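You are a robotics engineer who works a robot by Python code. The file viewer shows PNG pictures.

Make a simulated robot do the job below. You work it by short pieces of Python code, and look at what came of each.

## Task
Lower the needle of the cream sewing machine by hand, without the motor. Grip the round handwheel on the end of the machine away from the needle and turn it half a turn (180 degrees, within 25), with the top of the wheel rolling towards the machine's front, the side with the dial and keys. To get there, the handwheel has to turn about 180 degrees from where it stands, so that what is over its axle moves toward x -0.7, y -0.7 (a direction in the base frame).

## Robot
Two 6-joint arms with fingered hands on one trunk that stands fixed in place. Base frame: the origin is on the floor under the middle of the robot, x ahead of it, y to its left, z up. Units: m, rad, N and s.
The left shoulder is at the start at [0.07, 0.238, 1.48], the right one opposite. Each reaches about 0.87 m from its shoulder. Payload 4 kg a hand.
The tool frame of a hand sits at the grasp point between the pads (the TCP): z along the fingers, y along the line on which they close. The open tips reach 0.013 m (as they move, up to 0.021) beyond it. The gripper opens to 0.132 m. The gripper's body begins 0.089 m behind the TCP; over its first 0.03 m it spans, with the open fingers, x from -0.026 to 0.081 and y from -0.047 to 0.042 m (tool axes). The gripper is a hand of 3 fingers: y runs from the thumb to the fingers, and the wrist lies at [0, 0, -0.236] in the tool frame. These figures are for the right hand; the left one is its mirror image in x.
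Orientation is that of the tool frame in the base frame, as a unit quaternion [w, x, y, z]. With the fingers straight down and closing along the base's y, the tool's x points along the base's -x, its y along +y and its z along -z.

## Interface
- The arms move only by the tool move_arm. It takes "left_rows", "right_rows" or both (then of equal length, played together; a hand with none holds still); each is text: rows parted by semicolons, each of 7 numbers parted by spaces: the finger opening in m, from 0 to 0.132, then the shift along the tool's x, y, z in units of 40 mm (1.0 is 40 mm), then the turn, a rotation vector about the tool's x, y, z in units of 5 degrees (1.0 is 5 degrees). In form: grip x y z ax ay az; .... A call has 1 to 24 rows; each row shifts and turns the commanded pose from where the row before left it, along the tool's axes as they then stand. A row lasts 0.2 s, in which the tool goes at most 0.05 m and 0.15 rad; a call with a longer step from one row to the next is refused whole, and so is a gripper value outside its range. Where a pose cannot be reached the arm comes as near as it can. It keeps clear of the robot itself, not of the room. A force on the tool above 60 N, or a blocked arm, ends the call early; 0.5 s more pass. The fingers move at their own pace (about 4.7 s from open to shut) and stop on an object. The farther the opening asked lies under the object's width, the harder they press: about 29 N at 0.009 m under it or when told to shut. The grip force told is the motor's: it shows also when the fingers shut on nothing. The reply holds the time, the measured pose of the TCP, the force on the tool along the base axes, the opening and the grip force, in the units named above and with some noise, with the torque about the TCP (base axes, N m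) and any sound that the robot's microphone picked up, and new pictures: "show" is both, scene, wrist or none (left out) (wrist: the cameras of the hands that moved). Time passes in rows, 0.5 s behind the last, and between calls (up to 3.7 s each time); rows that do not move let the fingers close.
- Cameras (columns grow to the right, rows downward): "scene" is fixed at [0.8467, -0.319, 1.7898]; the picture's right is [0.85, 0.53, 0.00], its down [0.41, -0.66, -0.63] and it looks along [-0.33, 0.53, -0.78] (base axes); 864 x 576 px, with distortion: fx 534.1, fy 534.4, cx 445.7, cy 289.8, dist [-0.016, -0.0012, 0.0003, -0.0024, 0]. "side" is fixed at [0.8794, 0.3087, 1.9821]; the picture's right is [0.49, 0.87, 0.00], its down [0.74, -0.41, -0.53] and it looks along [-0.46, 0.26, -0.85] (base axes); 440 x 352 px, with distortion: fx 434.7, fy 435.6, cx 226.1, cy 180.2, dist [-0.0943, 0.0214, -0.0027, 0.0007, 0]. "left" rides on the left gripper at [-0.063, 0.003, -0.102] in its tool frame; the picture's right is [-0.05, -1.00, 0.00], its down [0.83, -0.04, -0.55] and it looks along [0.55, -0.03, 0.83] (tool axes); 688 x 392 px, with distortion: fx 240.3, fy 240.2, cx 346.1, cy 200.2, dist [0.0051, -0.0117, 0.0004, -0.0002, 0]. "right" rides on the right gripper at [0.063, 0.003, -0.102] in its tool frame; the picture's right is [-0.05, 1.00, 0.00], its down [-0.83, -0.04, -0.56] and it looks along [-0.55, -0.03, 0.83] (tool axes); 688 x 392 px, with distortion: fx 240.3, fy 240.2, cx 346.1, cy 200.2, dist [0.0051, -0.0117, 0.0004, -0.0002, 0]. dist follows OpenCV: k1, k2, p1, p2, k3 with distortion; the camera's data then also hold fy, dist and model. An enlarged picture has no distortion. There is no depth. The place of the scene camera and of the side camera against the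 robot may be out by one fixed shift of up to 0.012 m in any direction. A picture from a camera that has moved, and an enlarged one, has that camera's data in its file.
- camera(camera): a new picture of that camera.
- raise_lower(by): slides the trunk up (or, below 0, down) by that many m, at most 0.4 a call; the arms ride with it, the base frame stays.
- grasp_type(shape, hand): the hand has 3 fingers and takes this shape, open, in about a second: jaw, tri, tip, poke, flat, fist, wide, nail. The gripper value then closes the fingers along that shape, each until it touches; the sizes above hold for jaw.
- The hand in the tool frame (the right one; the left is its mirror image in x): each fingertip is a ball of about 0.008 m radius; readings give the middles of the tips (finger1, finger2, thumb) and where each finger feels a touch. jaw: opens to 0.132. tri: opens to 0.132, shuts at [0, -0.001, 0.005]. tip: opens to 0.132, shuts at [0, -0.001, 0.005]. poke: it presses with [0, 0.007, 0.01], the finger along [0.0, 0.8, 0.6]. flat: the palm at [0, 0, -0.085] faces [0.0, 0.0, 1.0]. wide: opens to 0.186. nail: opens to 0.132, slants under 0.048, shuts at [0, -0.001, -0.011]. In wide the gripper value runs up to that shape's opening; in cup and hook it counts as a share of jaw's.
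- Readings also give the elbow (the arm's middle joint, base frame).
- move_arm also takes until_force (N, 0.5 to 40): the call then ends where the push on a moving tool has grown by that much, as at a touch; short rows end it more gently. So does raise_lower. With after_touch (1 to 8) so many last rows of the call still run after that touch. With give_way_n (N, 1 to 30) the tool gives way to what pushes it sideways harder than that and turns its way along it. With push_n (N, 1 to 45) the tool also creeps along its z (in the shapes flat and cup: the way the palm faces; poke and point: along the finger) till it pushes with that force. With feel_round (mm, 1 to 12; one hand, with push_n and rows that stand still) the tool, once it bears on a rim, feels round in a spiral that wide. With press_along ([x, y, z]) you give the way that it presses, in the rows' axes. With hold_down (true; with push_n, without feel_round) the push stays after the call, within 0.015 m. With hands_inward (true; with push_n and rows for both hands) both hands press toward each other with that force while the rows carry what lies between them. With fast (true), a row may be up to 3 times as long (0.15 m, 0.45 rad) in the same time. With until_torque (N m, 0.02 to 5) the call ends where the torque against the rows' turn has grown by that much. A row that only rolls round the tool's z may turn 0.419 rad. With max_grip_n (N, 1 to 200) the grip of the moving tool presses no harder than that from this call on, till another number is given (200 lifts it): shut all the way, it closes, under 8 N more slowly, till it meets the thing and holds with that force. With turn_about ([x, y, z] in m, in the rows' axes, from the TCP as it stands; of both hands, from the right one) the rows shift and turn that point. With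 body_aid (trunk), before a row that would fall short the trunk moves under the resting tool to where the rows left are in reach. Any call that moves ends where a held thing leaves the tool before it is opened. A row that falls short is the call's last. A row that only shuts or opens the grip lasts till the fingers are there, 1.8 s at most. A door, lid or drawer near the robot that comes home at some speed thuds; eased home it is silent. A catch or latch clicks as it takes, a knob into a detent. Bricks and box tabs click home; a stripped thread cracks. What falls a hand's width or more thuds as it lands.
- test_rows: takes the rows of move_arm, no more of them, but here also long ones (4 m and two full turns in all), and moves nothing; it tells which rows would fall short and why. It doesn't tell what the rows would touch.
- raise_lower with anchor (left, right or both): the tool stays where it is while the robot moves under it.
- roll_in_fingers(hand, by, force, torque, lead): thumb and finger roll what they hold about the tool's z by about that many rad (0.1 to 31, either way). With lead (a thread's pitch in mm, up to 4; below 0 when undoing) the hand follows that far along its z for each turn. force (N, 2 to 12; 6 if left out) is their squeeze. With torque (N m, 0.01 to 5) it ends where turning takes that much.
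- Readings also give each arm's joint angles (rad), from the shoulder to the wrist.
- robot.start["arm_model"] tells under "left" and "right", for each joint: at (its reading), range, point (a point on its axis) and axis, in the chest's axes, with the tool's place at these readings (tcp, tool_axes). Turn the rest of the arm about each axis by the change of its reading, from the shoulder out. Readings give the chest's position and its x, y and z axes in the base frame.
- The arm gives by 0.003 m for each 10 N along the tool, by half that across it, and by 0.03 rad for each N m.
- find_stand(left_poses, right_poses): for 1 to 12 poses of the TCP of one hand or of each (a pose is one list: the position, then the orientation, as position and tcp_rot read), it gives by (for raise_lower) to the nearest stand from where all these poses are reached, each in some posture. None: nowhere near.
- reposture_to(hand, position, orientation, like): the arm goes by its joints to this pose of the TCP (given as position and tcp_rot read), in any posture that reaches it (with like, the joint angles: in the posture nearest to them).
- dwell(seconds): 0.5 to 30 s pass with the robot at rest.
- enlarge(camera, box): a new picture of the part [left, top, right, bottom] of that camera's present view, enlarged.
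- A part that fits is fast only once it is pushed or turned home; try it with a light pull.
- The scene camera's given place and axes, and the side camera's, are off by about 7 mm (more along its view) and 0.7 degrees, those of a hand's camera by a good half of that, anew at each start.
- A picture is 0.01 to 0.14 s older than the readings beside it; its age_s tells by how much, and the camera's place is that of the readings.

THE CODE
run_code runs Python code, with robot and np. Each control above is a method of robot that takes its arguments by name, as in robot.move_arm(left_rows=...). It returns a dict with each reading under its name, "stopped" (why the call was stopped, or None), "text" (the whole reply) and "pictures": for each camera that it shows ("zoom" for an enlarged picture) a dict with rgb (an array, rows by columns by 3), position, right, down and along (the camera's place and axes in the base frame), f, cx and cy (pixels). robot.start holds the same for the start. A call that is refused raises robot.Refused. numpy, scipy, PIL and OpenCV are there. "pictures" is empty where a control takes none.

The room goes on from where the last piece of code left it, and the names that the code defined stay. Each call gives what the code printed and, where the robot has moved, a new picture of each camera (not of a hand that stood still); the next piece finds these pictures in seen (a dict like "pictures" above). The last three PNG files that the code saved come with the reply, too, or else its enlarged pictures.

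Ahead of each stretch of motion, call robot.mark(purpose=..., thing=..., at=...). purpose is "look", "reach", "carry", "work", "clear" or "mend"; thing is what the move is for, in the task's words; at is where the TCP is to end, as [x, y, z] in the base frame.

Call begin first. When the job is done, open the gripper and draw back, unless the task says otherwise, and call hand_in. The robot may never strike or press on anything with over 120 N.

Request:
begin()

```text
The code runs in /workdir/runs/start0.
clock: 0.0
left_position: [0.3716, 0.4993, 1.071]
left_tcp_rot: [-0.001, 0.0, 1.0, 0.0]
left_ft_force: [0.8, 0.5, 0.3]
left_moment: [0.02, 0.01, 0.02]
left_opening: 0.132
left_finger_force: 0.0
left_shape: jaw
left_fingertips: [[-0.0125, 0.0738, 0.0056], [0.0124, 0.0742, 0.0046], [0.0001, -0.0748, 0.0035]]
left_joint angles: [-0.41, 1.424, 0.0, 1.848, 1.314, -1.216, 1.864]
left_elbow: [0.0757, 0.5544, 1.4264]
right_position: [0.6562, -0.2362, 1.1609]
right_tcp_rot: [-0.001, 0.0, 1.0, -0.001]
right_ft_force: [-0.2, 0.4, -0.2]
right_moment: [-0.01, -0.01, -0.02]
right_opening: 0.1318
right_finger_force: 0.1
right_shape: jaw
right_fingertips: [[0.0122, 0.0738, 0.0052], [-0.0121, 0.0736, 0.0045], [0.0002, -0.0749, 0.0045]]
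right_joint angles: [0.944, 0.0, 0.0, 0.984, 0.0, -1.927, -1.571]
right_elbow: [0.3474, -0.2391, 1.317]
trunk travel left (down, up): [-0.925, 0.015]
chest position: [0.0038, 0.0011, 1.4797]
chest axes: [[1.0, 0.0, -0.0026], [0.0, 1.0, -0.0012], [0.0026, 0.0012, 1.0]]
at 0 s; pictures: scene, right, left, side
```

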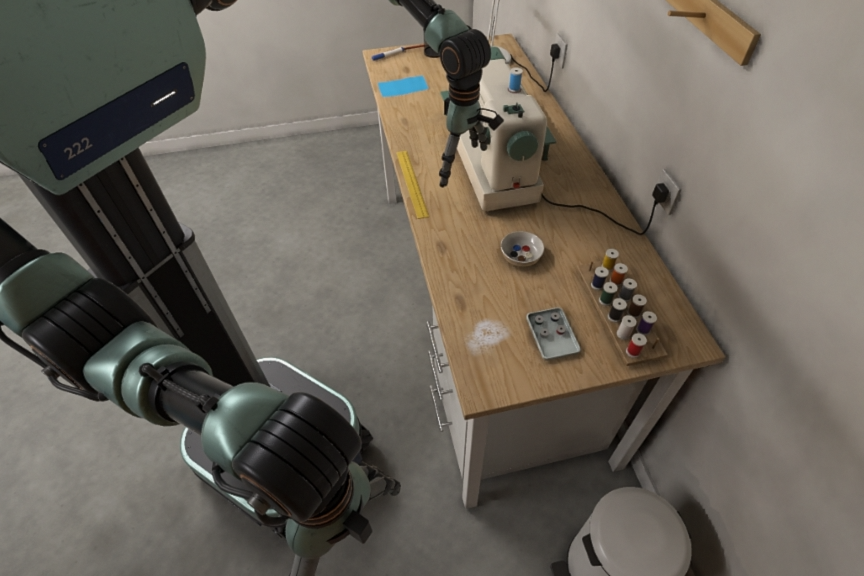

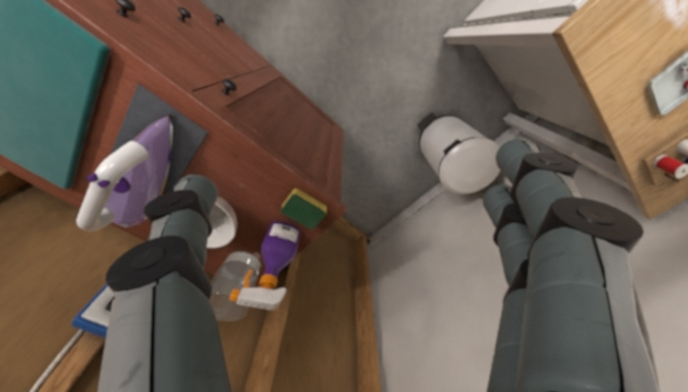

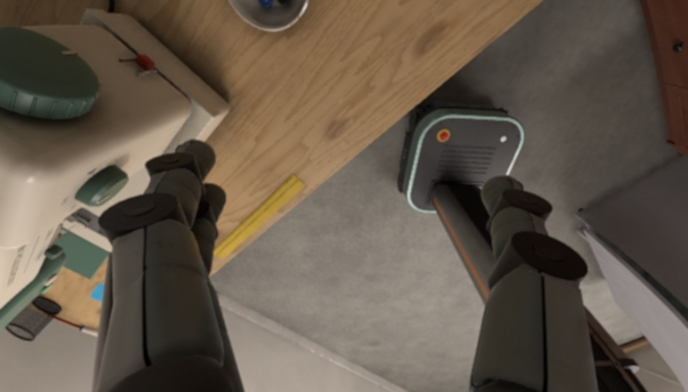

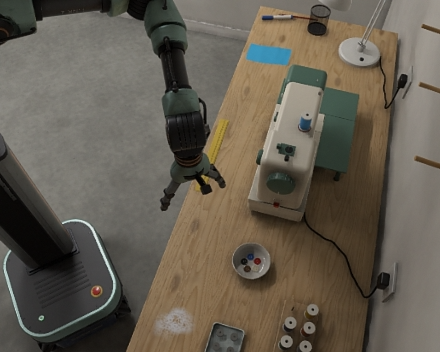

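```python
import json
s=robot.start
print({k:v for k,v in s.items() if k not in('pictures','text')})
for k,p in s['pictures'].items():
    print(k,{a:b for a,b in p.items() if a!='rgb'})
from PIL import Image
z1=robot.enlarge(camera='scene',box=[450,90,594,218])['pictures']['zoom']
z2=robot.enlarge(camera='side',box=[235,140,335,230])['pictures']['zoom']
z3=robot.enlarge(camera='left',box=[0,0,240,220])['pictures']['zoom']
for i,z in enumerate([z1,z2,z3]):
    Image.fromarray(z['rgb']).save(f'z{i}.png'); print({a:b for a,b in z.items() if a!='rgb'}, z['rgb'].shape)
```

```text
{'stopped': None, 'clock': 0.0, 'left_position': [0.3716, 0.4993, 1.071], 'left_tcp_rot': [-0.001, 0.0, 1.0, 0.0], 'left_ft_force': [0.8, 0.5, 0.3], 'left_moment': [0.02, 0.01, 0.02], 'left_opening': 0.132, 'left_finger_force': 0.0, 'left_shape': 'jaw', 'left_fingertips': [[-0.0125, 0.0738, 0.0056], [0.0124, 0.0742, 0.0046], [0.0001, -0.0748, 0.0035]], 'left_joint angles': [-0.41, 1.424, 0.0, 1.848, 1.314, -1.216, 1.864], 'left_elbow': [0.0757, 0.5544, 1.4264], 'right_position': [0.6562, -0.2362, 1.1609], 'right_tcp_rot': [-0.001, 0.0, 1.0, -0.001], 'right_ft_force': [-0.2, 0.4, -0.2], 'right_moment': [-0.01, -0.01, -0.02], 'right_opening': 0.1318, 'right_finger_force': 0.1, 'right_shape': 'jaw', 'right_fingertips': [[0.0122, 0.0738, 0.0052], [-0.0121, 0.0736, 0.0045], [0.0002, -0.0749, 0.0045]], 'right_joint angles': [0.944, 0.0, 0.0, 0.984, 0.0, -1.927, -1.571], 'right_elbow': [0.3474, -0.2391, 1.317], 'trunk travel left (down, up)': [-0.925, 0.015], 'chest position': [0.0038, 0.0011, 1.4797], 'chest axes': [[1.0, 0.0, -0.0026], [0.0, 1.0, -0.0012], [0.0026, 0.0012, 1.0]], 'arm_model': {'left': {'at': [-0.40945, 1.42489, 0.0, 1.84813, 1.31458, -1.21597, 1.86349], 'range': [[-1.15192, 2.96706], [-0.40143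, 2.56563], [0.0, 0.0], [0.03491, 2.51327], [-2.86234, 2.86234], [-2.00713, 2.00713], [-3.00197, 3.00197]], 'point': [[0.0661, 0.1661, 0.0008], [0.0661, 0.2359, 0.0009], [0.0606, 0.3311, -0.0118], [0.0751, 0.5531, -0.0534], [0.1718, 0.5543, -0.0952], [0.3646, 0.4963, -0.169], [0.3648, 0.4963, -0.224]], 'axis': [[0.0, -1.0, -0.0012], [0.9184, 0.0005, -0.3957], [0.0, 0.0, 0.0], [-0.3915, -0.1443, -0.9088], [-0.899, 0.2705, 0.3443], [-0.289, -0.9573, -0.0023], [-0.0039, -0.0012, 1.0]], 'slides': [False, False, False, False, False, False, False], 'tcp': [0.3655, 0.4966, -0.4054], 'tool_axes': [[-1.0, 0.0004, -0.0039], [0.0004, 1.0, 0.0012], [0.0039, 0.0012, -1.0]]}, 'right': {'at': [0.94405, 0.00052, 0.0, 0.98471, 0.00035, -1.92719, -1.57097], 'range': [[-1.15192, 2.96706], [-0.40143, 2.56563], [0.0, 0.0], [0.03491, 2.51327], [-2.86234, 2.86234], [-2.00713, 2.00713], [-3.00197, 3.00197]], 'point': [[0.0661, -0.1696, 0.0004], [0.0661, -0.2394, 0.0003], [0.1441, -0.2394, -0.0559], [0.3437, -0.2393, -0.1627], [0.4487, -0.2394, -0.1551], [0.6494, -0.2395, -0.0794], [0.6496, -0.2395, -0.1344]], 'axis': [[0.0, -1.0, -0.0012], [-0.5843, 0.0009, -0.8115], [0.0, 0.0, 0.0], [-0.0004, -1.0, -0.0009], [0.9357, -0.0007, 0.3529], [-0.0003, -1.0, -0.0012], [0.0042, 0.0012, -1.0]], 'slides': [False, False, False, False, False, False, False], 'tcp': [0.6504, -0.2393, -0.3157], 'tool_axes': [[-1.0, 0.0001, -0.0042], [0.0001, 1.0, 0.0012], [0.0042, 0.0012, -1.0]]}}}
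scene {'position': array([ 0.8467, -0.319 ,  1.7898]), 'right': array([0.8485, 0.5293, 0.    ]), 'down': array([ 0.4109, -0.6588, -0.6302]), 'along': array([-0.3335,  0.5347, -0.7764]), 'f': 534.1, 'cx': 445.7, 'cy': 289.8, 'fy': 534.4, 'dist': array([-0.016 , -0.0012,  0.0003, -0.0024,  0.    ]), 'model': 'radial', 'age_s': 0.036}
right {'position': array([ 0.5931, -0.2333,  1.2642]), 'right': array([5.220e-02, 9.986e-01, 4.000e-04]), 'down': array([ 0.8315, -0.0437,  0.5537]), 'along': array([ 0.553 , -0.0286, -0.8327]), 'f': 240.3, 'cx': 346.1, 'cy': 200.2, 'fy': 240.2, 'dist': array([ 0.0051, -0.0117,  0.0004, -0.0002,  0.    ]), 'model': 'radial', 'age_s': 0.027}
left {'position': array([0.4333, 0.5027, 1.1721]), 'right': array([ 5.230e-02, -9.987e-01,  2.000e-04]), 'down': array([-0.8297, -0.0434,  0.5567]), 'along': array([-0.5559, -0.0293, -0.8307]), 'f': 240.3, 'cx': 346.1, 'cy': 200.2, 'fy': 240.2, 'dist': array([ 0.0051, -0.0117,  0.0004, -0.0002,  0.    ]), 'model': 'radial', 'age_s': 0.041}
side {'position': array([0.8794, 0.3087, 1.9821]), 'right': array([0.4852, 0.8744, 0.    ]), 'down': array([ 0.7415, -0.4115, -0.53  ]), 'along': array([-0.4634,  0.2572, -0.848 ]), 'f': 434.7, 'cx': 226.1, 'cy': 180.2, 'fy': 435.6, 'dist': array([-0.0943,  0.0214, -0.0027,  0.0007,  0.    ]), 'model': 'radial', 'age_s': 0.024}
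{'position': array([ 0.8467, -0.319 ,  1.7898]), 'right': array([0.8485, 0.5293, 0.    ]), 'down': array([ 0.4109, -0.6588, -0.6302]), 'along': array([-0.3335,  0.5347, -0.7764]), 'f': 2384.4, 'cx': 89.0, 'cy': 896.2, 'age_s': 0.036} (576, 864, 3)
{'position': array([0.8794, 0.3087, 1.9821]), 'right': array([0.4852, 0.8744, 0.    ]), 'down': array([ 0.7415, -0.4115, -0.53  ]), 'along': array([-0.4634,  0.2572, -0.848 ]), 'f': 1687.0, 'cx': -10.2, 'cy': 156.0, 'age_s': 0.024} (351, 440, 3)
{'position': array([0.4333, 0.5027, 1.1721]), 'right': array([ 5.230e-02, -9.987e-01,  2.000e-04]), 'down': array([-0.8297, -0.0434,  0.5567]), 'along': array([-0.5559, -0.0293, -0.8307]), 'f': 359.3, 'cx': 731.5, 'cy': 357.6, 'age_s': 0.041} (389, 688, 3)
at 0 s; pictures: z0.png, z1.png, z2.png
```

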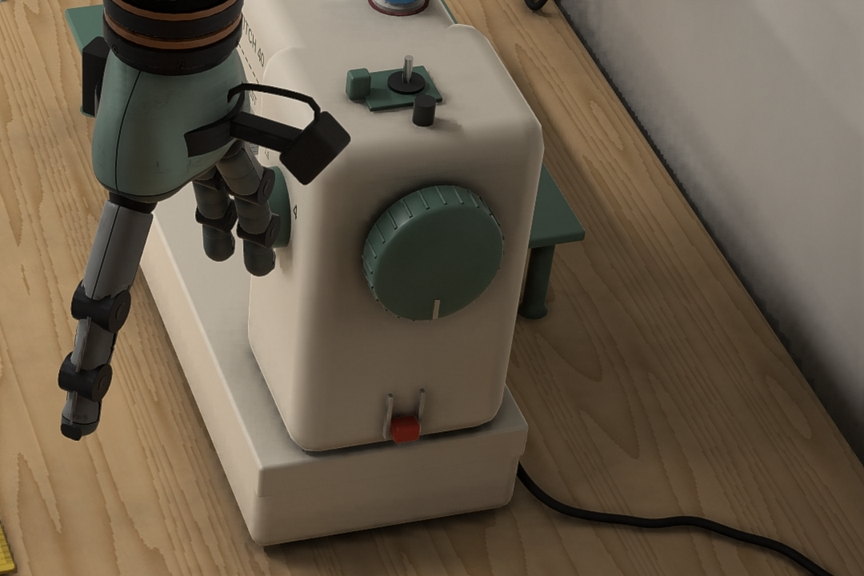

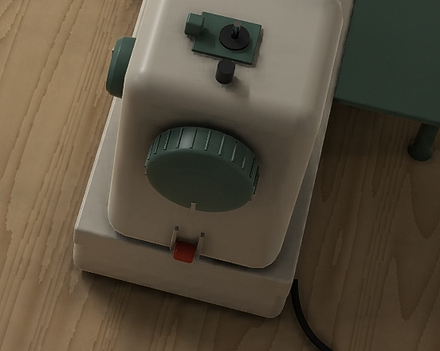

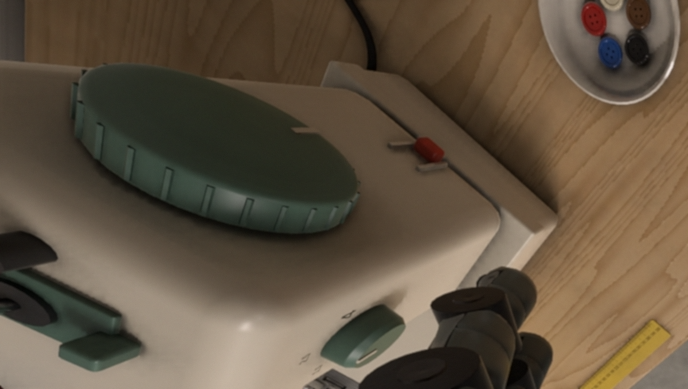

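```python
w1=robot.enlarge(camera='scene',box=[492,122,552,168])['pictures']['zoom']
w2=robot.enlarge(camera='side',box=[256,162,306,202])['pictures']['zoom']
w3=robot.enlarge(camera='left',box=[0,20,170,130])['pictures']['zoom']
for i,z in enumerate([w1,w2,w3]):
    im=Image.fromarray(z['rgb']); 
    if i==1: im=im.resize((im.width*2,im.height*2),Image.LANCZOS)
    im.save(f'z{i}.png'); print({a:b for a,b in z.items() if a!='rgb'}, z['rgb'].shape)
```

```text
{'position': array([ 0.8467, -0.319 ,  1.7898]), 'right': array([0.8485, 0.5293, 0.    ]), 'down': array([ 0.4109, -0.6588, -0.6302]), 'along': array([-0.3335,  0.5347, -0.7764]), 'f': 6641.6, 'cx': -521.6, 'cy': 2092.4, 'age_s': 0.036} (576, 864, 3)
{'position': array([0.8794, 0.3087, 1.9821]), 'right': array([0.4852, 0.8744, 0.    ]), 'down': array([ 0.7415, -0.4115, -0.53  ]), 'along': array([-0.4634,  0.2572, -0.848 ]), 'f': 3800.9, 'cx': -261.2, 'cy': 158.8, 'age_s': 0.024} (351, 440, 3)
{'position': array([0.4333, 0.5027, 1.1721]), 'right': array([ 5.230e-02, -9.987e-01,  2.000e-04]), 'down': array([-0.8297, -0.0434,  0.5567]), 'along': array([-0.5559, -0.0293, -0.8307]), 'f': 697.2, 'cx': 1167.3, 'cy': 592.7, 'age_s': 0.041} (389, 688, 3)
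at 0 s; pictures: z0.png, z1.png, z2.png
```

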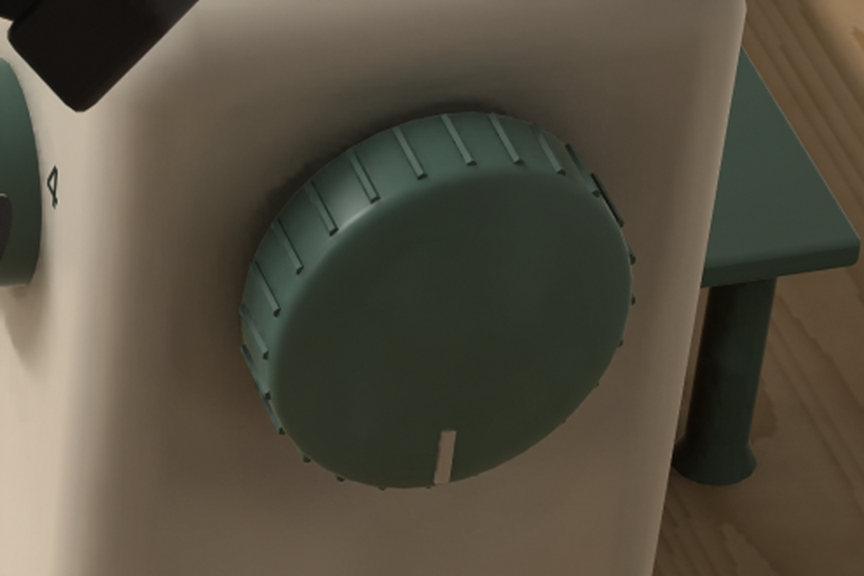

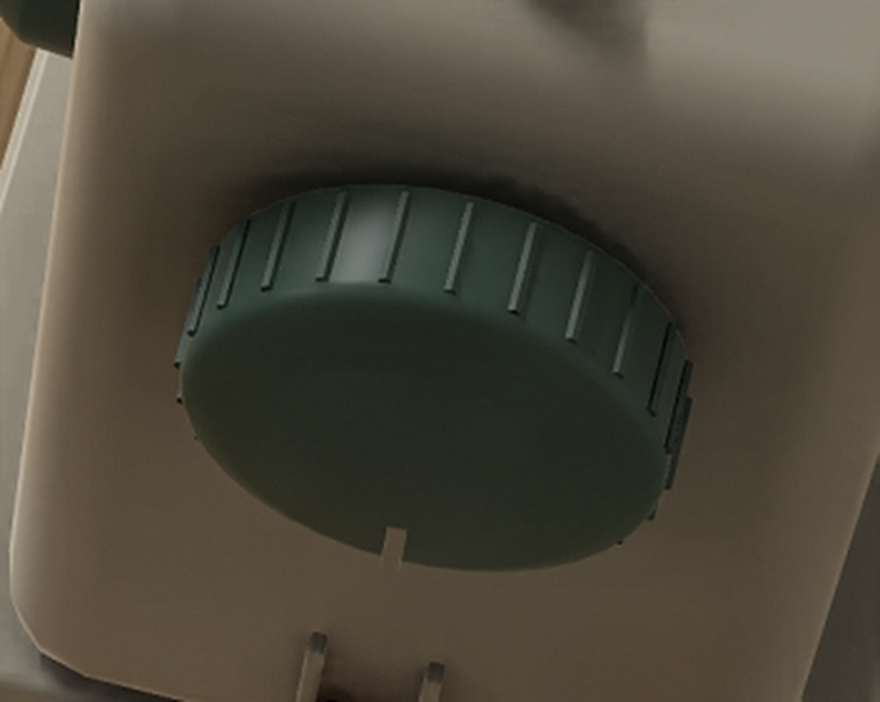

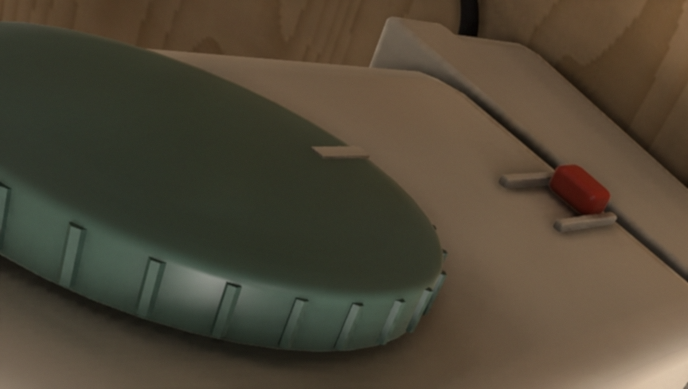

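```python
from scipy.spatial.transform import Rotation as Rot
from scipy.optimize import least_squares
def ray(p,u,v):
    d=p['along']+p['right']*(u-p['cx'])/p['f']+p['down']*(v-p['cy'])/p['f']
    return np.array(p['position']),d/np.linalg.norm(d)
def proj(p,X):
    d=np.asarray(X)-p['position']; z=d@p['along']
    x=(d@p['right'])/z; y=(d@p['down'])/z
    if 'dist' in p:
        k1,k2,p1,p2,k3=p['dist']; r2=x*x+y*y; g=1+k1*r2+k2*r2*r2+k3*r2**3
        x,y=x*g+2*p1*x*y+p2*(r2+2*x*x), y*g+p1*(r2+2*y*y)+2*p2*x*y
    return np.stack([p['cx']+p['f']*x,p['cy']+p.get('fy',p['f'])*y],-1)
def tri(obs):
    A=np.zeros((3,3));b=np.zeros(3);rs=[ray(*o) for o in obs]
    for o,d in rs:
        M=np.eye(3)-np.outer(d,d);A+=M;b+=M@o
    X=np.linalg.solve(A,b)
    return X.round(4),[round(float(np.linalg.norm(np.cross(X-o,d))),4) for o,d in rs]
F={'mark_in':[(w1,449,431),(w2,198.2,264),(w3,316,151)],
'mark_out':[(w1,442,484),(w2,195,283),(w3,366,153)],
'red':[(z1,404,429),(z2,184,251),(w3,580,189)],
'railF':[(z1,390,396),(w2,159,319),(w3,557,224)],
'railB':[(z1,422,391),(w2,218,334),(w3,503,181)]}
for k,o in F.items():
    print(k,tri(o),'|sc+side',tri(o[:2]),'|sc+left',tri([o[0],o[2]]),'|side+left',tri(o[1:]))
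def Rq(q): return Rot.from_quat([q[1],q[2],q[3],q[0]]).as_matrix()
R0=Rq(s['left_tcp_rot']);P0=np.array(s['left_position'])
tips=[P0+R0@np.array(t) for t in s['left_fingertips']]
h1=robot.enlarge(camera='scene',box=[420,110,510,200])['pictures']['zoom']
h2=robot.enlarge(camera='side',box=[150,150,240,220])['pictures']['zoom']
import cv2
for i,h in enumerate([h1,h2]):
    im=h['rgb'].copy()
    k=1 if i==0 else 2
    im=cv2.resize(im,None,fx=k,fy=k,interpolation=cv2.INTER_CUBIC)
    for t in tips:
        uv=proj(h,t)*k; r=0.008*h['f']/((t-h['position'])@h['along'])*k
        cv2.circle(im,tuple(int(round(a)) for a in uv),int(r),(255,0,0),1); print(i,uv)
    Image.fromarray(im).save(f'h{i}.png')
```

```text
mark_in (array([0.4196, 0.7312, 0.9506]), [0.0047, 0.002, 0.004]) |sc+side (array([0.4252, 0.7257, 0.9582]), [0.0016, 0.0016]) |sc+left (array([0.4153, 0.7501, 0.9351]), [0.0027, 0.0027]) |side+left (array([0.417 , 0.7312, 0.9481]), [0.0019, 0.0019])
mark_out (array([0.4189, 0.7323, 0.9363]), [0.0051, 0.002, 0.0042]) |sc+side (array([0.4246, 0.7267, 0.9444]), [0.0019, 0.0019]) |sc+left (array([0.4148, 0.7499, 0.9213]), [0.0032, 0.0032]) |side+left (array([0.4159, 0.7326, 0.9332]), [0.0018, 0.0018])
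red (array([0.4029, 0.7462, 0.8387]), [0.0052, 0.0015, 0.0044]) |sc+side (array([0.4085, 0.7414, 0.8468]), [0.002, 0.002]) |sc+left (array([0.4007, 0.7549, 0.8301]), [0.0044, 0.0044]) |side+left (array([0.399 , 0.7482, 0.8321]), [0.0014, 0.0014])
railF (array([0.3924, 0.7432, 0.862 ]), [0.005, 0.0014, 0.0042]) |sc+side (array([0.3977, 0.7388, 0.8693]), [0.0021, 0.0021]) |sc+left (array([0.3896, 0.7533, 0.8522]), [0.0042, 0.0042]) |side+left (array([0.3886, 0.7449, 0.8565]), [0.0014, 0.0014])
railB (array([0.4064, 0.7583, 0.861 ]), [0.0051, 0.0017, 0.0043]) |sc+side (array([0.4121, 0.753 , 0.8693]), [0.0019, 0.0019]) |sc+left (array([0.4033, 0.7705, 0.8495]), [0.004, 0.004]) |side+left (array([0.4029, 0.7597, 0.8559]), [0.0016, 0.0016])
0 [534.6771323  232.23169457]
0 [474.01489434 206.51885701]
0 [278.22462878 447.49741048]
1 [708.03348602 341.55256612]
1 [662.65373762 266.38059474]
1 [153.52711604 548.95343742]
at 0 s; pictures: h0.png, h1.png
```

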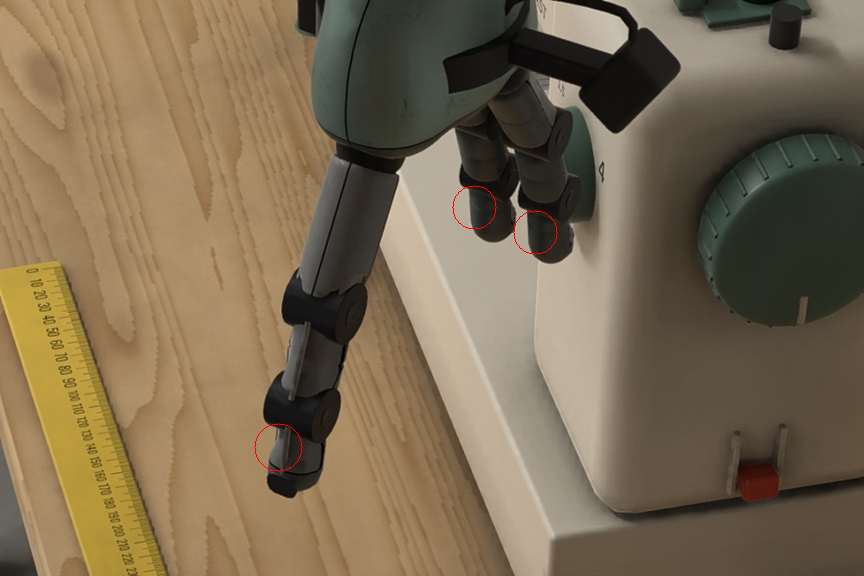

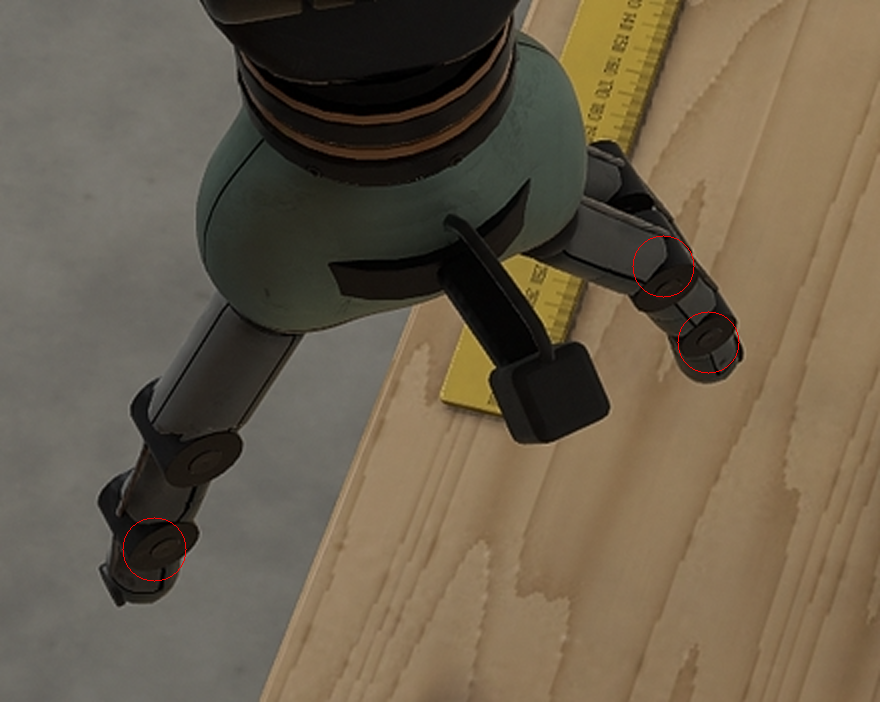

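```python
b1=robot.enlarge(camera='scene',box=[390,140,570,275])['pictures']['zoom']
b2=robot.enlarge(camera='side',box=[215,225,290,285])['pictures']['zoom']
b3=robot.enlarge(camera='left',box=[0,0,688,392])['pictures']['zoom']
for i,(z,k) in enumerate([(b1,1),(b2,2),(b3,2)]):
    im=cv2.resize(z['rgb'],None,fx=k,fy=k,interpolation=cv2.INTER_CUBIC)
    im=(255*(im/255.)**0.7).astype(np.uint8)
    Image.fromarray(im).save(f'b{i}.png'); print({a:b for a,b in z.items() if a in('f','cx','cy')}, z['rgb'].shape)
```

```text
{'f': 2271.7, 'cx': 284.7, 'cy': 638.9} (576, 864, 3)
{'f': 2505.6, 'cx': 66.5, 'cy': -258.1} (351, 440, 3)
{'f': 203.3, 'cx': 349.3, 'cy': 202.2} (389, 688, 3)
at 0 s; pictures: b0.png, b1.png, b2.png
```

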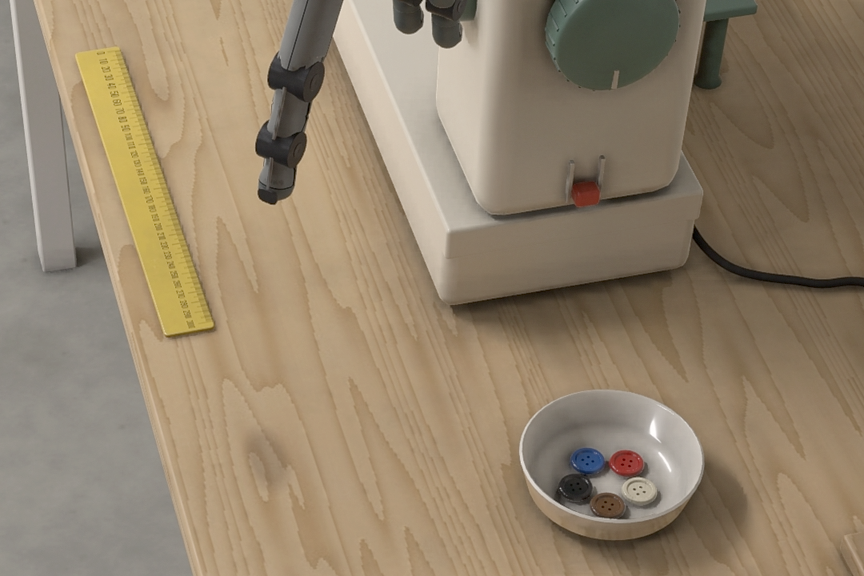

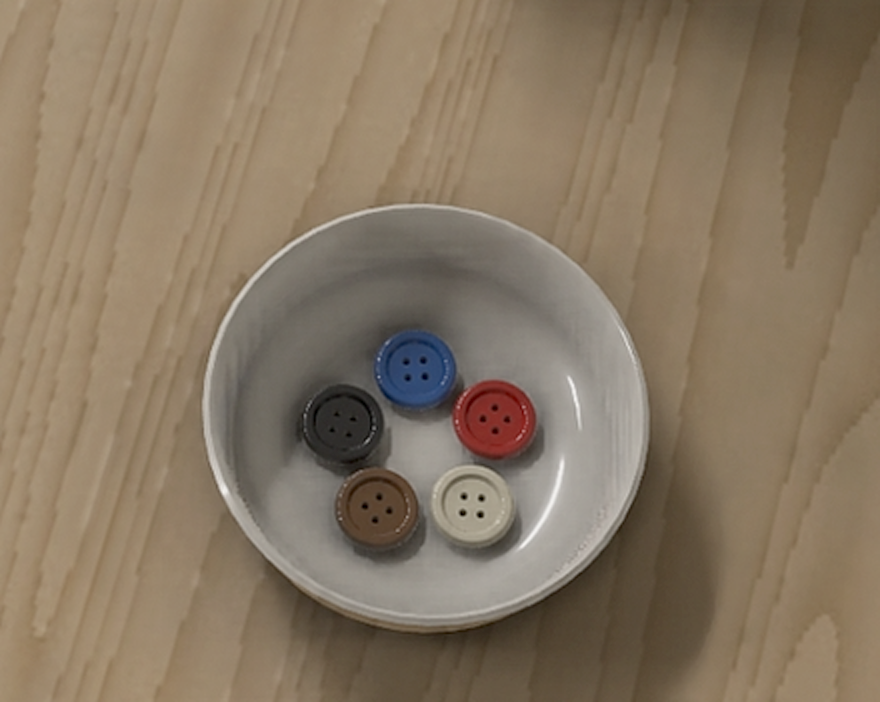

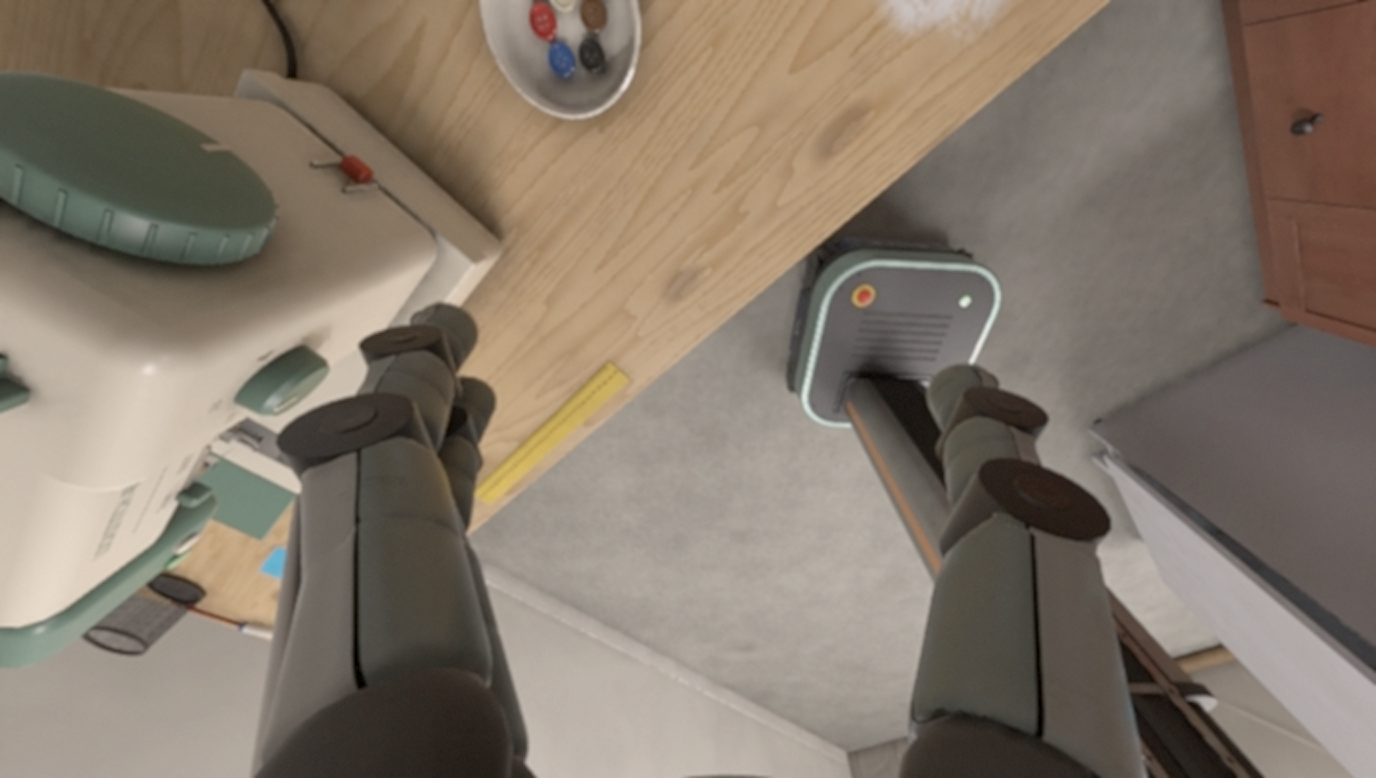

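```python
SP=s['pictures']
def corr(p,c):
    q=dict(p); B=np.stack([p['right'],p['down'],p['along']],1)
    B2=B@Rot.from_rotvec(c[3:6]).as_matrix()
    q['position']=p['position']+B@c[:3]; q['right'],q['down'],q['along']=B2.T
    return q
SC,SI,LE=0,1,2
OB={'mark_in':[(SC,w1,449,431),(SI,w2,198.2,264),(LE,w3,316,151)],
'mark_out':[(SC,w1,442,484),(SI,w2,195,283),(LE,w3,366,153)],
'red':[(SC,z1,404,429),(SI,z2,184,251),(LE,w3,580,189)],
'railF':[(SC,z1,390,396),(SI,w2,159,319),(LE,w3,557,224)],
'railB':[(SC,z1,422,391),(SI,w2,218,334),(LE,w3,503,181)],
'bblue':[(SC,b1,587.5,460.5),(SI,b2,207.3,184.5),(LE,z3,610,51)],
'bred':[(SC,b1,627,462.5),(SI,b2,247.2,209.5),(LE,z3,594,18)],
'bblack':[(SC,b1,575,487),(SI,b2,171,211.7),(LE,z3,637,47)],
'bbrown':[(SC,b1,608.5,505),(SI,b2,188.2,254),(LE,z3,638,13)],
'rul_nf':[(SC,b1,165,336),(SI,h2,220,202),(LE,b3,315.5,190)],
'rul_nb':[(SC,b1,215,328),(LE,b3,305.5,181)],
'estop':[(SI,SP['side'],97,291),(LE,b3,432,148)],
'rul_fb':[(SC,b1,119,46),(SI,SP['side'],229,122),(LE,b3,236.5,247)],
}
KN=[(tips[0],[(SC,h1,551,242),(SI,h2,353,176),(LE,b3,222,168)]),
    (tips[1],[(SC,h1,492,220),(LE,b3,234,202)]),
    (tips[2],[(SC,h1,297,466),(SI,h2,71,286),(LE,b3,480,199)])]
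names=list(OB)
def sig(p): return max(1.0,p['f']*0.0005) if 'dist' not in p else 0.7
def res(x):
    C=x[:18].reshape(3,6); X=x[18:].reshape(-1,3); r=[]
    for n,Xi in zip(names,X):
        for c,p,u,v in OB[n]: r+=list((proj(corr(p,C[c]),Xi)-[u,v])/sig(p))
    for Xi,ob in KN:
        for c,p,u,v in ob:
            z=(Xi-p['position'])@p['along']
            r+=list((proj(corr(p,C[c]),Xi)-[u,v])/(0.0015*p['f']/z))
    for c,(a,b) in enumerate([(.008,.008),(.008,.008),(.003,.005)]):
        r+=list(C[c,:3]/a)+list(C[c,3:]/b)
    return np.array(r)
x0=np.concatenate([np.zeros(18)]+[tri([o[1:] for o in OB[n]])[0] for n in names])
sol=least_squares(res,x0,x_scale=0.01)
C=sol.x[:18].reshape(3,6);X=dict(zip(names,sol.x[18:].reshape(-1,3)))
cov=np.linalg.inv(sol.jac.T@sol.jac); sd=np.sqrt(np.diag(cov))
np.set_printoptions(precision=4,suppress=True,linewidth=160)
print(sol.cost,C); 
for i,n in enumerate(names): print(n,X[n],sd[18+3*i:21+3*i])
print(sol.fun.round(1))
# rib ends on the wheel (outer ends)
ribs_sc=[(265,357),(277,313),(300,270),(334,232),(376,199),(422,176),(471,163),(519,162),(562,172),(598,193),(620,222),(633,260),(633,300),(621,344),(268,398),(282,432),(306,461),(340,480),(382,489)]
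ribs_si=[(a/2,b/2) for a,b in [(178,362),(192,332),(222,305),(266,287),(322,278),(385,280),(451,291),(514,310),(572,339),(619,375),(652,412),(670,450),(669,487),(653,518),(620,543),(179,401)]]
ribs_le=[(77,226),(157,260),(233,286),(301,300),(357,305),(399,301),(428,290),(443,273),(445,252)]
in_sc=[(244,311),(256,265),(277,222),(309,183),(351,152),(396,128),(444,115),(492,114)]
in_si=[(a/2,b/2) for a,b in [(247,221),(290,202),(343,193),(405,192),(470,203),(533,223),(589,253),(637,287),(671,324)]]
in_le=[(66,285),(144,315),(218,335),(286,345),(341,346)]
def wheelframe(w):
    n=np.array([np.cos(w[3]),np.sin(w[3]),0]); e=np.cross([0,0,1],n); return n,e
def planehit(p,u,v,c,n):
    o,d=ray(p,u,v); return o+d*((c-o)@n)/(d@n)
def wres(w):
    n,e=wheelframe(w); r=[]
    for c,p,pts,pin in [(SC,w1,ribs_sc,in_sc),(SI,w2,ribs_si,in_si),(LE,w3,ribs_le,in_le)]:
        q=corr(p,C[c])
        for u,v in pts: r.append(np.linalg.norm(planehit(q,u,v,w[:3],n)-w[:3])-w[4])
        cc=w[:3]-n*w[5]
        for u,v in pin: r.append(np.linalg.norm(planehit(q,u,v,cc,n)-cc)-w[4])
    return np.array(r)*1000
ws=least_squares(wres,[.419,.732,.978,-np.pi/4,.042,.015],x_scale=.01); print(ws.x,np.degrees(ws.x[3]),ws.fun.round(1))
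d=X['rul_fb']-X['rul_nb'];print(np.linalg.norm(d),np.degrees(np.arctan2(d[1],d[0])))
```

```text
13.036591516862416 [[-0.0047 -0.0068  0.0044 -0.0009 -0.0031  0.0083]
 [ 0.0054 -0.0007  0.0033  0.003  -0.0037 -0.0014]
 [-0.0024 -0.0007  0.0007  0.002  -0.0046 -0.0011]]
mark_in [0.4167 0.7313 0.9531] [0.0011 0.002  0.0021]
mark_out [0.4158 0.7325 0.9386] [0.0011 0.002  0.0022]
red [0.4    0.7463 0.842 ] [0.0014 0.0023 0.0029]
railF [0.3896 0.7434 0.8651] [0.0014 0.0022 0.0028]
railB [0.4035 0.7582 0.8642] [0.0013 0.0023 0.0027]
bblue [0.477  0.6169 0.7543] [0.0014 0.0017 0.003 ]
bred [0.4985 0.6281 0.7538] [0.0014 0.0017 0.003 ]
bblack [0.4808 0.5927 0.7543] [0.0014 0.0016 0.0029]
bbrown [0.5042 0.5899 0.753 ] [0.0014 0.0016 0.0029]
rul_nf [0.1868 0.5754 0.7514] [0.0025 0.002  0.0037]
rul_nb [0.212  0.5965 0.7545] [0.003  0.0034 0.0047]
estop [0.1398 0.1118 0.2506] [0.0081 0.0058 0.0188]
rul_fb [-0.0096  0.8097  0.7593] [0.0051 0.005  0.0059]
[ 0.   0.3 -0.1 -0.4 -0.  -0.1 -0.6  0.5  0.  -0.1 -0.2 -0.   0.3 -0.1 -0.1  0.5 -0.   0.3  0.3 -0.3 -0.   1.  -0.1  0.5  0.1 -0.2  0.   0.4 -0.1  0.2  0.3
 -0.2  0.2  0.1  0.5  0.3 -0.2  0.1  0.1 -0.1  0.  -0.2  0.6 -0.2 -0.   0.2  0.3  0.5 -1.   0.5  0.7 -0.7  0.4 -0.9  0.4  0.2 -0.4 -0.6 -0.2 -0.9 -0.3 -0.2
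 -0.1 -1.2  0.1  0.1  0.   0.1  0.1  0.1 -1.2 -0.5 -1.  -0.7  0.3  0.2 -0.7  0.8  0.8 -1.1 -0.2 -0.6  0.1  0.4  0.1 -0.7  0.5 -1.3 -0.7 -0.4 -0.6 -0.8  0.5
 -0.1 -0.4  1.   0.7 -0.1  0.4  0.4 -0.5 -0.2 -0.8 -0.2  0.2  0.4 -0.9 -0.2]
[ 0.4122  0.7365  0.9733 -0.7894  0.039   0.0161] -45.23132107560699 [ 0.1 -0.1 -0.  -0.2  0.   0.1  0.2  0.  -0.   0.1 -0.3 -0.3 -0.4 -0.2 -0.1 -0.1  0.1  0.1  0.  -0.6 -0.7 -0.2  0.2  0.   0.4  0.5  0.3 -0.1 -0.2 -0.1 -0.1
 -0.  -0.2 -0.   0.3  0.2 -0.1 -0.   0.2  0.1  0.3  0.3  0.2 -0.3 -0.1 -0.1  0.3  0.2  0.2 -0.5 -0.4 -0.2 -0.4 -0.4  0.3  0.2  0.3  0.2  0.2  0.3  0.4  0.2
  0.3  0.2 -0.2 -0.4]
0.30762073331122625 136.10781268632687
at 0 s; pictures: none, as the robot has not moved
```

```python
AM=s['arm_model']['left']; CH=np.array(s['chest position']); CA=np.array(s['chest axes']).T
at=np.array(AM['at']);pts=np.array(AM['point']);ax=np.array(AM['axis']);rng=np.array(AM['range'])
def fk(q,ch=CH,full=False):
    R=np.eye(3);t=np.zeros(3);J=[]
    for i in range(7):
        J.append(ch+CA@(R@pts[i]+t))
        if i==2: continue
        Ri=Rot.from_rotvec(ax[i]/np.linalg.norm(ax[i])*(q[i]-at[i])).as_matrix()
        t=R@(pts[i]-Ri@pts[i])+t; R=R@Ri
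    P=ch+CA@(R@np.array(AM['tcp'])+t); Rt=CA@R@np.array(AM['tool_axes']).T
    return (P,Rt,np.array(J)) if full else (P,Rt)
q0=np.array(s['left_joint angles']); print(fk(q0,full=True))
idx=[0,1,3,4,5,6]
def ik(P,R,qi,ch=CH):
    def f(x):
        q=np.zeros(7);q[idx]=x;p,r=fk(q,ch)
        return np.r_[p-P,0.2*Rot.from_matrix(R.T@r).as_rotvec()]
    so=least_squares(f,np.clip(qi[idx],rng[idx,0]+1e-4,rng[idx,1]-1e-4),bounds=(rng[idx,0],rng[idx,1]))
    q=np.zeros(7);q[idx]=so.x;return q,np.linalg.norm(so.fun)
Wc=ws.x[:3].copy(); n,e=wheelframe(ws.x)
def Rg(roll):
    z=-n; x=np.array([0,0,-1.]); y=np.cross(z,x)   # roll 0: camera (at -x) on top
    return np.stack([x,y,z],1)@Rot.from_rotvec([0,0,np.radians(roll)]).as_matrix()
def quat(R):
    q=Rot.from_matrix(R).as_quat(); return [float(q[3]),float(q[0]),float(q[1]),float(q[2])]
print('top moves, for + roll about tool z:',np.cross(-n,[0,0,1]))
rs=np.random.RandomState(0)
for dz in [-0.25,-0.3,-0.35,-0.4,-0.45]:
  for back in [0.005,0.04]:
    out=[]
    for k in range(12):
        q,er=ik(Wc+n*back,Rg(0),rs.uniform(rng[:,0],rng[:,1]),CH+[0,0,dz])
        if er<1e-3 and not any(np.abs(q-o).max()<0.05 for o in out): out.append(q)
    print(dz,back,[o.round(2) for o in out])
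print(robot.find_stand(left_poses=[list(map(float,Wc+n*b))+quat(Rg(r)) for b in(0.005,0.04) for r in(-90,0,90)]))
```

```text
(array([0.368 , 0.4972, 1.0724]), array([[-1.    , -0.0004,  0.0009],
       [-0.0004,  1.    , -0.0002],
       [-0.0009, -0.0002, -1.    ]]), array([[0.0699, 0.1672, 1.4801],
       [0.0699, 0.237 , 1.4801],
       [0.0643, 0.3322, 1.4673],
       [0.0786, 0.5541, 1.4252],
       [0.1752, 0.5553, 1.3831],
       [0.3678, 0.4972, 1.3088],
       [0.3678, 0.4971, 1.2538]]))
top moves, for + roll about tool z: [ 0.71    0.7042 -0.    ]
-0.25 0.005 []
-0.25 0.04 []
-0.3 0.005 []
-0.3 0.04 []
-0.35 0.005 [array([ 0.95,  0.57,  0.  ,  0.55,  1.89,  1.87, -0.01])]
-0.35 0.04 [array([1.08, 0.51, 0.  , 0.36, 1.82, 1.88, 0.08])]
-0.4 0.005 [array([ 0.95,  0.6 ,  0.  ,  0.7 ,  1.86,  1.9 , -0.17]), array([ 0.95,  0.6 ,  0.  ,  0.7 , -1.29, -1.9 ,  2.97])]
-0.4 0.04 [array([ 1.04,  0.53,  0.  ,  0.59,  1.79,  1.91, -0.12])]
-0.45 0.005 [array([ 1.  ,  0.62,  0.  ,  0.78,  1.81,  1.89, -0.29]), array([ 1.  ,  0.62,  0.  ,  0.78, -1.33, -1.89,  2.85])]
-0.45 0.04 [array([ 1.08,  0.55,  0.  ,  0.68,  1.74,  1.91, -0.26]), array([ 1.08,  0.55,  0.  ,  0.68, -1.4 , -1.91,  2.89])]
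{'stopped': None, 'text': 'by: None', 'by': None, 'pictures': {}}
at 0 s; pictures: scene, side
```

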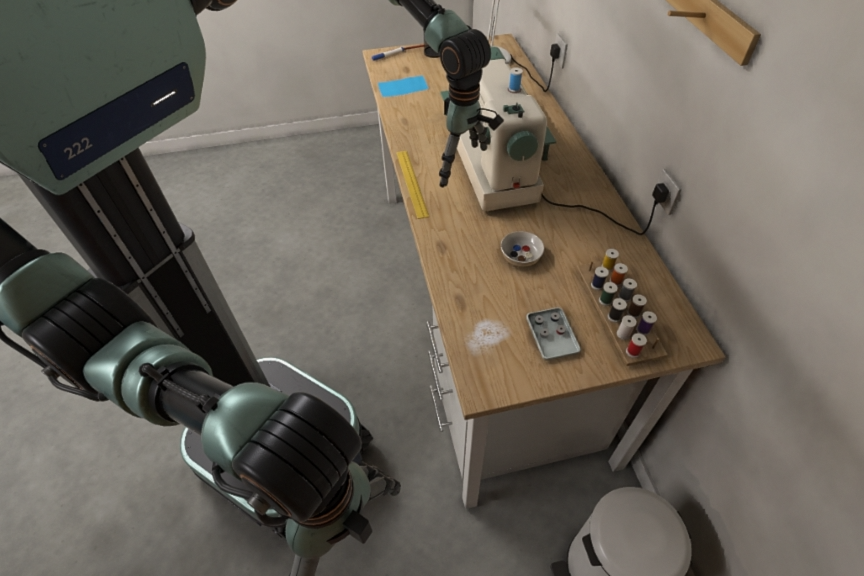

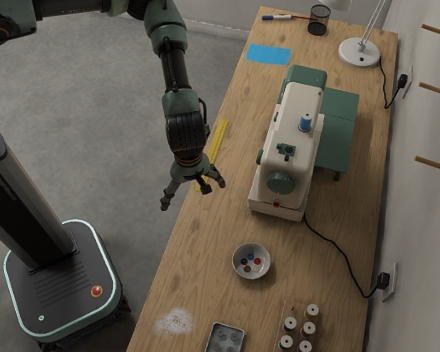

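```python
import time
for b in (0.005,0.04):
    for r in (-180,-90,0,90):
        t=time.time(); print(b,r,robot.find_stand(left_poses=[list(map(float,Wc+n*b))+quat(Rg(r))])['by'],round(time.time()-t,1))
```

```text
0.005 -180 None 0.1
0.005 -90 None 0.1
0.005 0 None 0.1
0.005 90 None 0.1
0.04 -180 None 0.1
0.04 -90 None 0.1
0.04 0 None 0.1
0.04 90 None 0.1
at 0 s; pictures: scene, side
```

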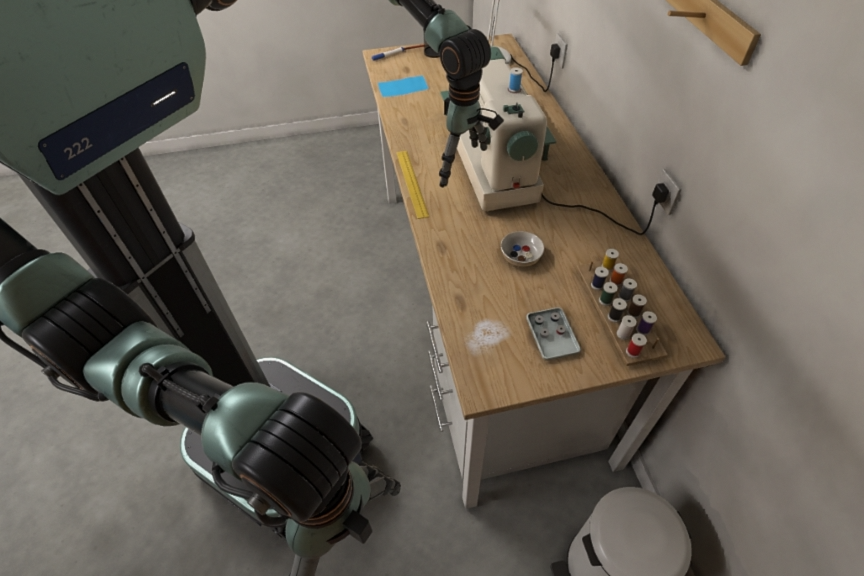

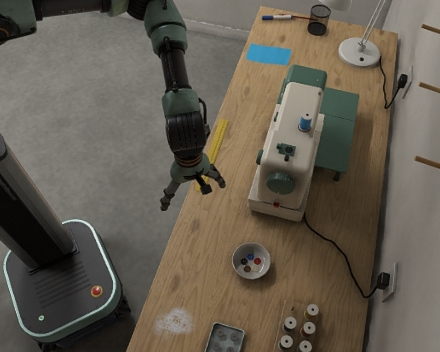

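```python
def fs(P,R): return robot.find_stand(left_poses=[list(map(float,P))+quat(R)])['by']
print('start',fs(P0,R0),[ (d,fs(P0+[0,0,d],R0)) for d in(-.3,-.5,-.6,-.7,-.8)])
for up in (0.1,0.2,0.3,0.4,0.5):
    print('up',up,fs(Wc+n*.005+[0,0,up],Rg(0)))
for yaw in (-5,-10,-15,-20,-30):
    Ry=Rot.from_rotvec([0,0,np.radians(yaw)]).as_matrix()
    print('yaw',yaw,fs(Wc+n*.005,Ry@Rg(0)),fs(Wc+n*.005+[0,0,.4],Ry@Rg(0)))
def row(Pa,Ra,Pb,Rb,g):
    d=Ra.T@(Pb-Pa)/0.04; w=np.degrees(Rot.from_matrix(Ra.T@Rb).as_rotvec())/5
    return ' '.join(f'{v:.4f}' for v in [g,*d,*w])
print(robot.test_rows(left_rows=row(P0,R0,Wc+n*.005,Rg(0),.132))['text'])
print(robot.test_rows(left_rows=row(P0,R0,Wc+n*.005+[0,0,.4],Rg(0),.132))['text'])
```

```text
start 0.0 [(-0.3, -0.2), (-0.5, -0.4), (-0.6, -0.5), (-0.7, -0.6), (-0.8, -0.7)]
up 0.1 None
up 0.2 None
up 0.3 None
up 0.4 None
up 0.5 None
yaw -5 -0.5 -0.1
yaw -10 -0.5 -0.1
yaw -15 -0.5 -0.1
yaw -20 -0.5 -0.1
yaw -30 -0.4 0.0
left hand would fall short: row 1 (row 1: joint 6 at its end (1 is at the shoulder); short by 0.077 m and 0.768 rad; the last pose is in reach with the trunk moved by -0.3 m; with body_aid the robot looks for a place from which the rows are in reach)
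left fingertips at the last pose, as now bent (base frame): [[0.357, 0.683, 0.987], [0.357, 0.683, 0.963], [0.463, 0.788, 0.975]]
left hand would fall short: row 1 (row 1: the arm can't take that pose from this posture; short by 0.379 m and 2.548 rad; another posture of the arm reaches the last pose; with body_aid the robot looks for a place from which the rows are in reach)
left fingertips at the last pose, as now bent (base frame): [[0.356, 0.683, 1.387], [0.356, 0.683, 1.363], [0.463, 0.788, 1.375]]
at 0 s; pictures: scene, side
```

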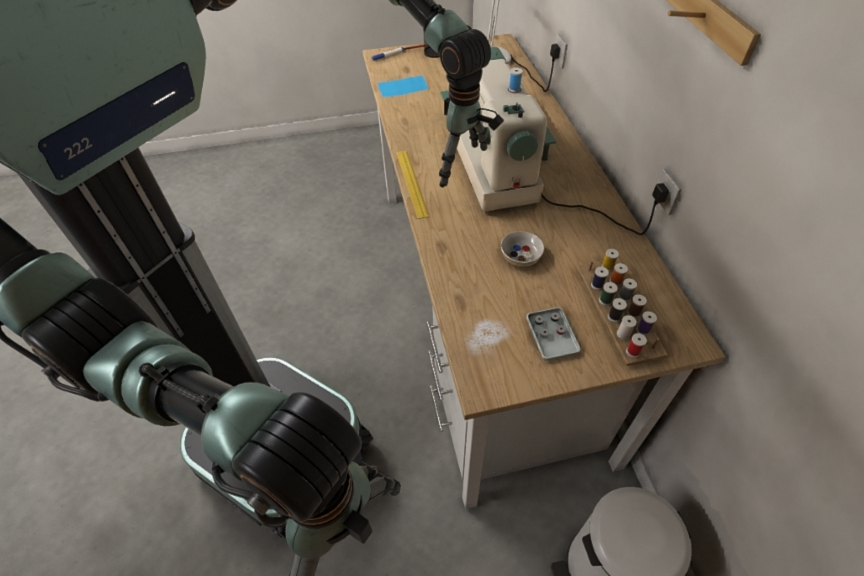

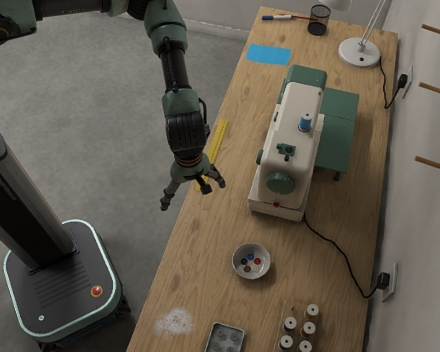

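```python
for dz in [0,-.1,-.2,-.25,-.3,-.35,-.4]:
    if dz==0:q=q0.copy()
    q,er=ik(P0,R0,q,CH+[0,0,dz]); print(dz,q.round(2),round(er,4),fk(q,CH+[0,0,dz],True)[2][3])
Z=np.array([0,0,1.])
sc=corr(SP['scene'],C[0])
print('table corners',[planehit(sc,u,v,Z*.75,Z).round(3) for u,v in[(466,416),(726,358),(363,50),(510,35)]])
print('spool tops',[planehit(sc,u,v,Z*.82,Z).round(3) for u,v in[(611,253),(602,271),(639,339)]])
for h in (0.6,0.75,0.9):
    print('cabinet edge',h,[planehit(SP['right'],u,v,Z*h,Z).round(3) for u,v in[(60,0),(195,95),(342,208)]])
print('bin top',[planehit(SP['right'],470,165,Z*h,Z).round(3) for h in(.3,.4)],tri([(SP['right'],470,165),(sc,640,540)]))
r1=robot.enlarge(camera='right',box=[0,0,688,392])['pictures']['zoom']
im=cv2.resize(r1['rgb'],None,fx=2,fy=2,interpolation=cv2.INTER_CUBIC)
Pr=np.array(s['right_position'])
for dz,col in[(-.2,(0,255,0)),(-.42,(255,255,0))]:
    box=[Pr+[a,b,dz-.013] for a,b in[(-.03,-.085),(.03,-.085),(.03,.085),(-.03,.085)]]
    cv2.polylines(im,[np.int32([proj(r1,b)*2 for b in box])],True,col,1)
Image.fromarray(im).save('r.png')
```

```text
0 [-0.34  1.34  0.    1.83  1.26 -1.3   1.83] 0.0 [0.0735 0.5491 1.4011]
-0.1 [-0.23  1.57  0.    1.87  1.51 -1.43  1.88] 0.0195 [0.099  0.5575 1.3733]
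-0.2 [ 0.08  1.57  0.    1.88  1.6  -1.74  1.88] 0.0242 [0.0997 0.5575 1.2825]
-0.25 [ 0.24  1.57  0.    1.87  1.65 -1.87  1.88] 0.0191 [0.099  0.5575 1.237 ]
-0.3 [ 0.39  1.57  0.    1.86  1.69 -1.98  1.88] 0.0089 [0.0976 0.5575 1.1914]
-0.35 [ 0.33  1.84  0.    1.82  1.91 -1.82  1.82] 0.0 [0.0713 0.5463 1.2194]
-0.4 [ 0.23  2.1   0.    1.72  2.12 -1.73  1.7 ] 0.0 [0.0622 0.5145 1.2433]
table corners [array([0.605, 0.13 , 0.75 ]), array([1.035, 0.56 , 0.75 ]), array([-0.531,  1.266,  0.75 ]), array([-0.09 ,  1.674,  0.75 ])]
spool tops [array([0.706, 0.663, 0.82 ]), array([0.709, 0.595, 0.82 ]), array([0.849, 0.452, 0.82 ])]
cabinet edge 0.6 [array([ 0.49 , -0.839,  0.6  ]), array([ 0.69 , -0.627,  0.6  ]), array([ 1.065, -0.272,  0.6  ])]
cabinet edge 0.75 [array([ 0.513, -0.702,  0.75 ]), array([ 0.668, -0.538,  0.75 ]), array([ 0.959, -0.263,  0.75 ])]
cabinet edge 0.9 [array([ 0.536, -0.566,  0.9  ]), array([ 0.646, -0.449,  0.9  ]), array([ 0.852, -0.254,  0.9  ])]
bin top [array([1.077, 0.287, 0.3  ]), array([1.026, 0.233, 0.4  ])] (array([1.0533, 0.2482, 0.3516]), [0.0103, 0.0103])
at 0 s; pictures: r.png
```

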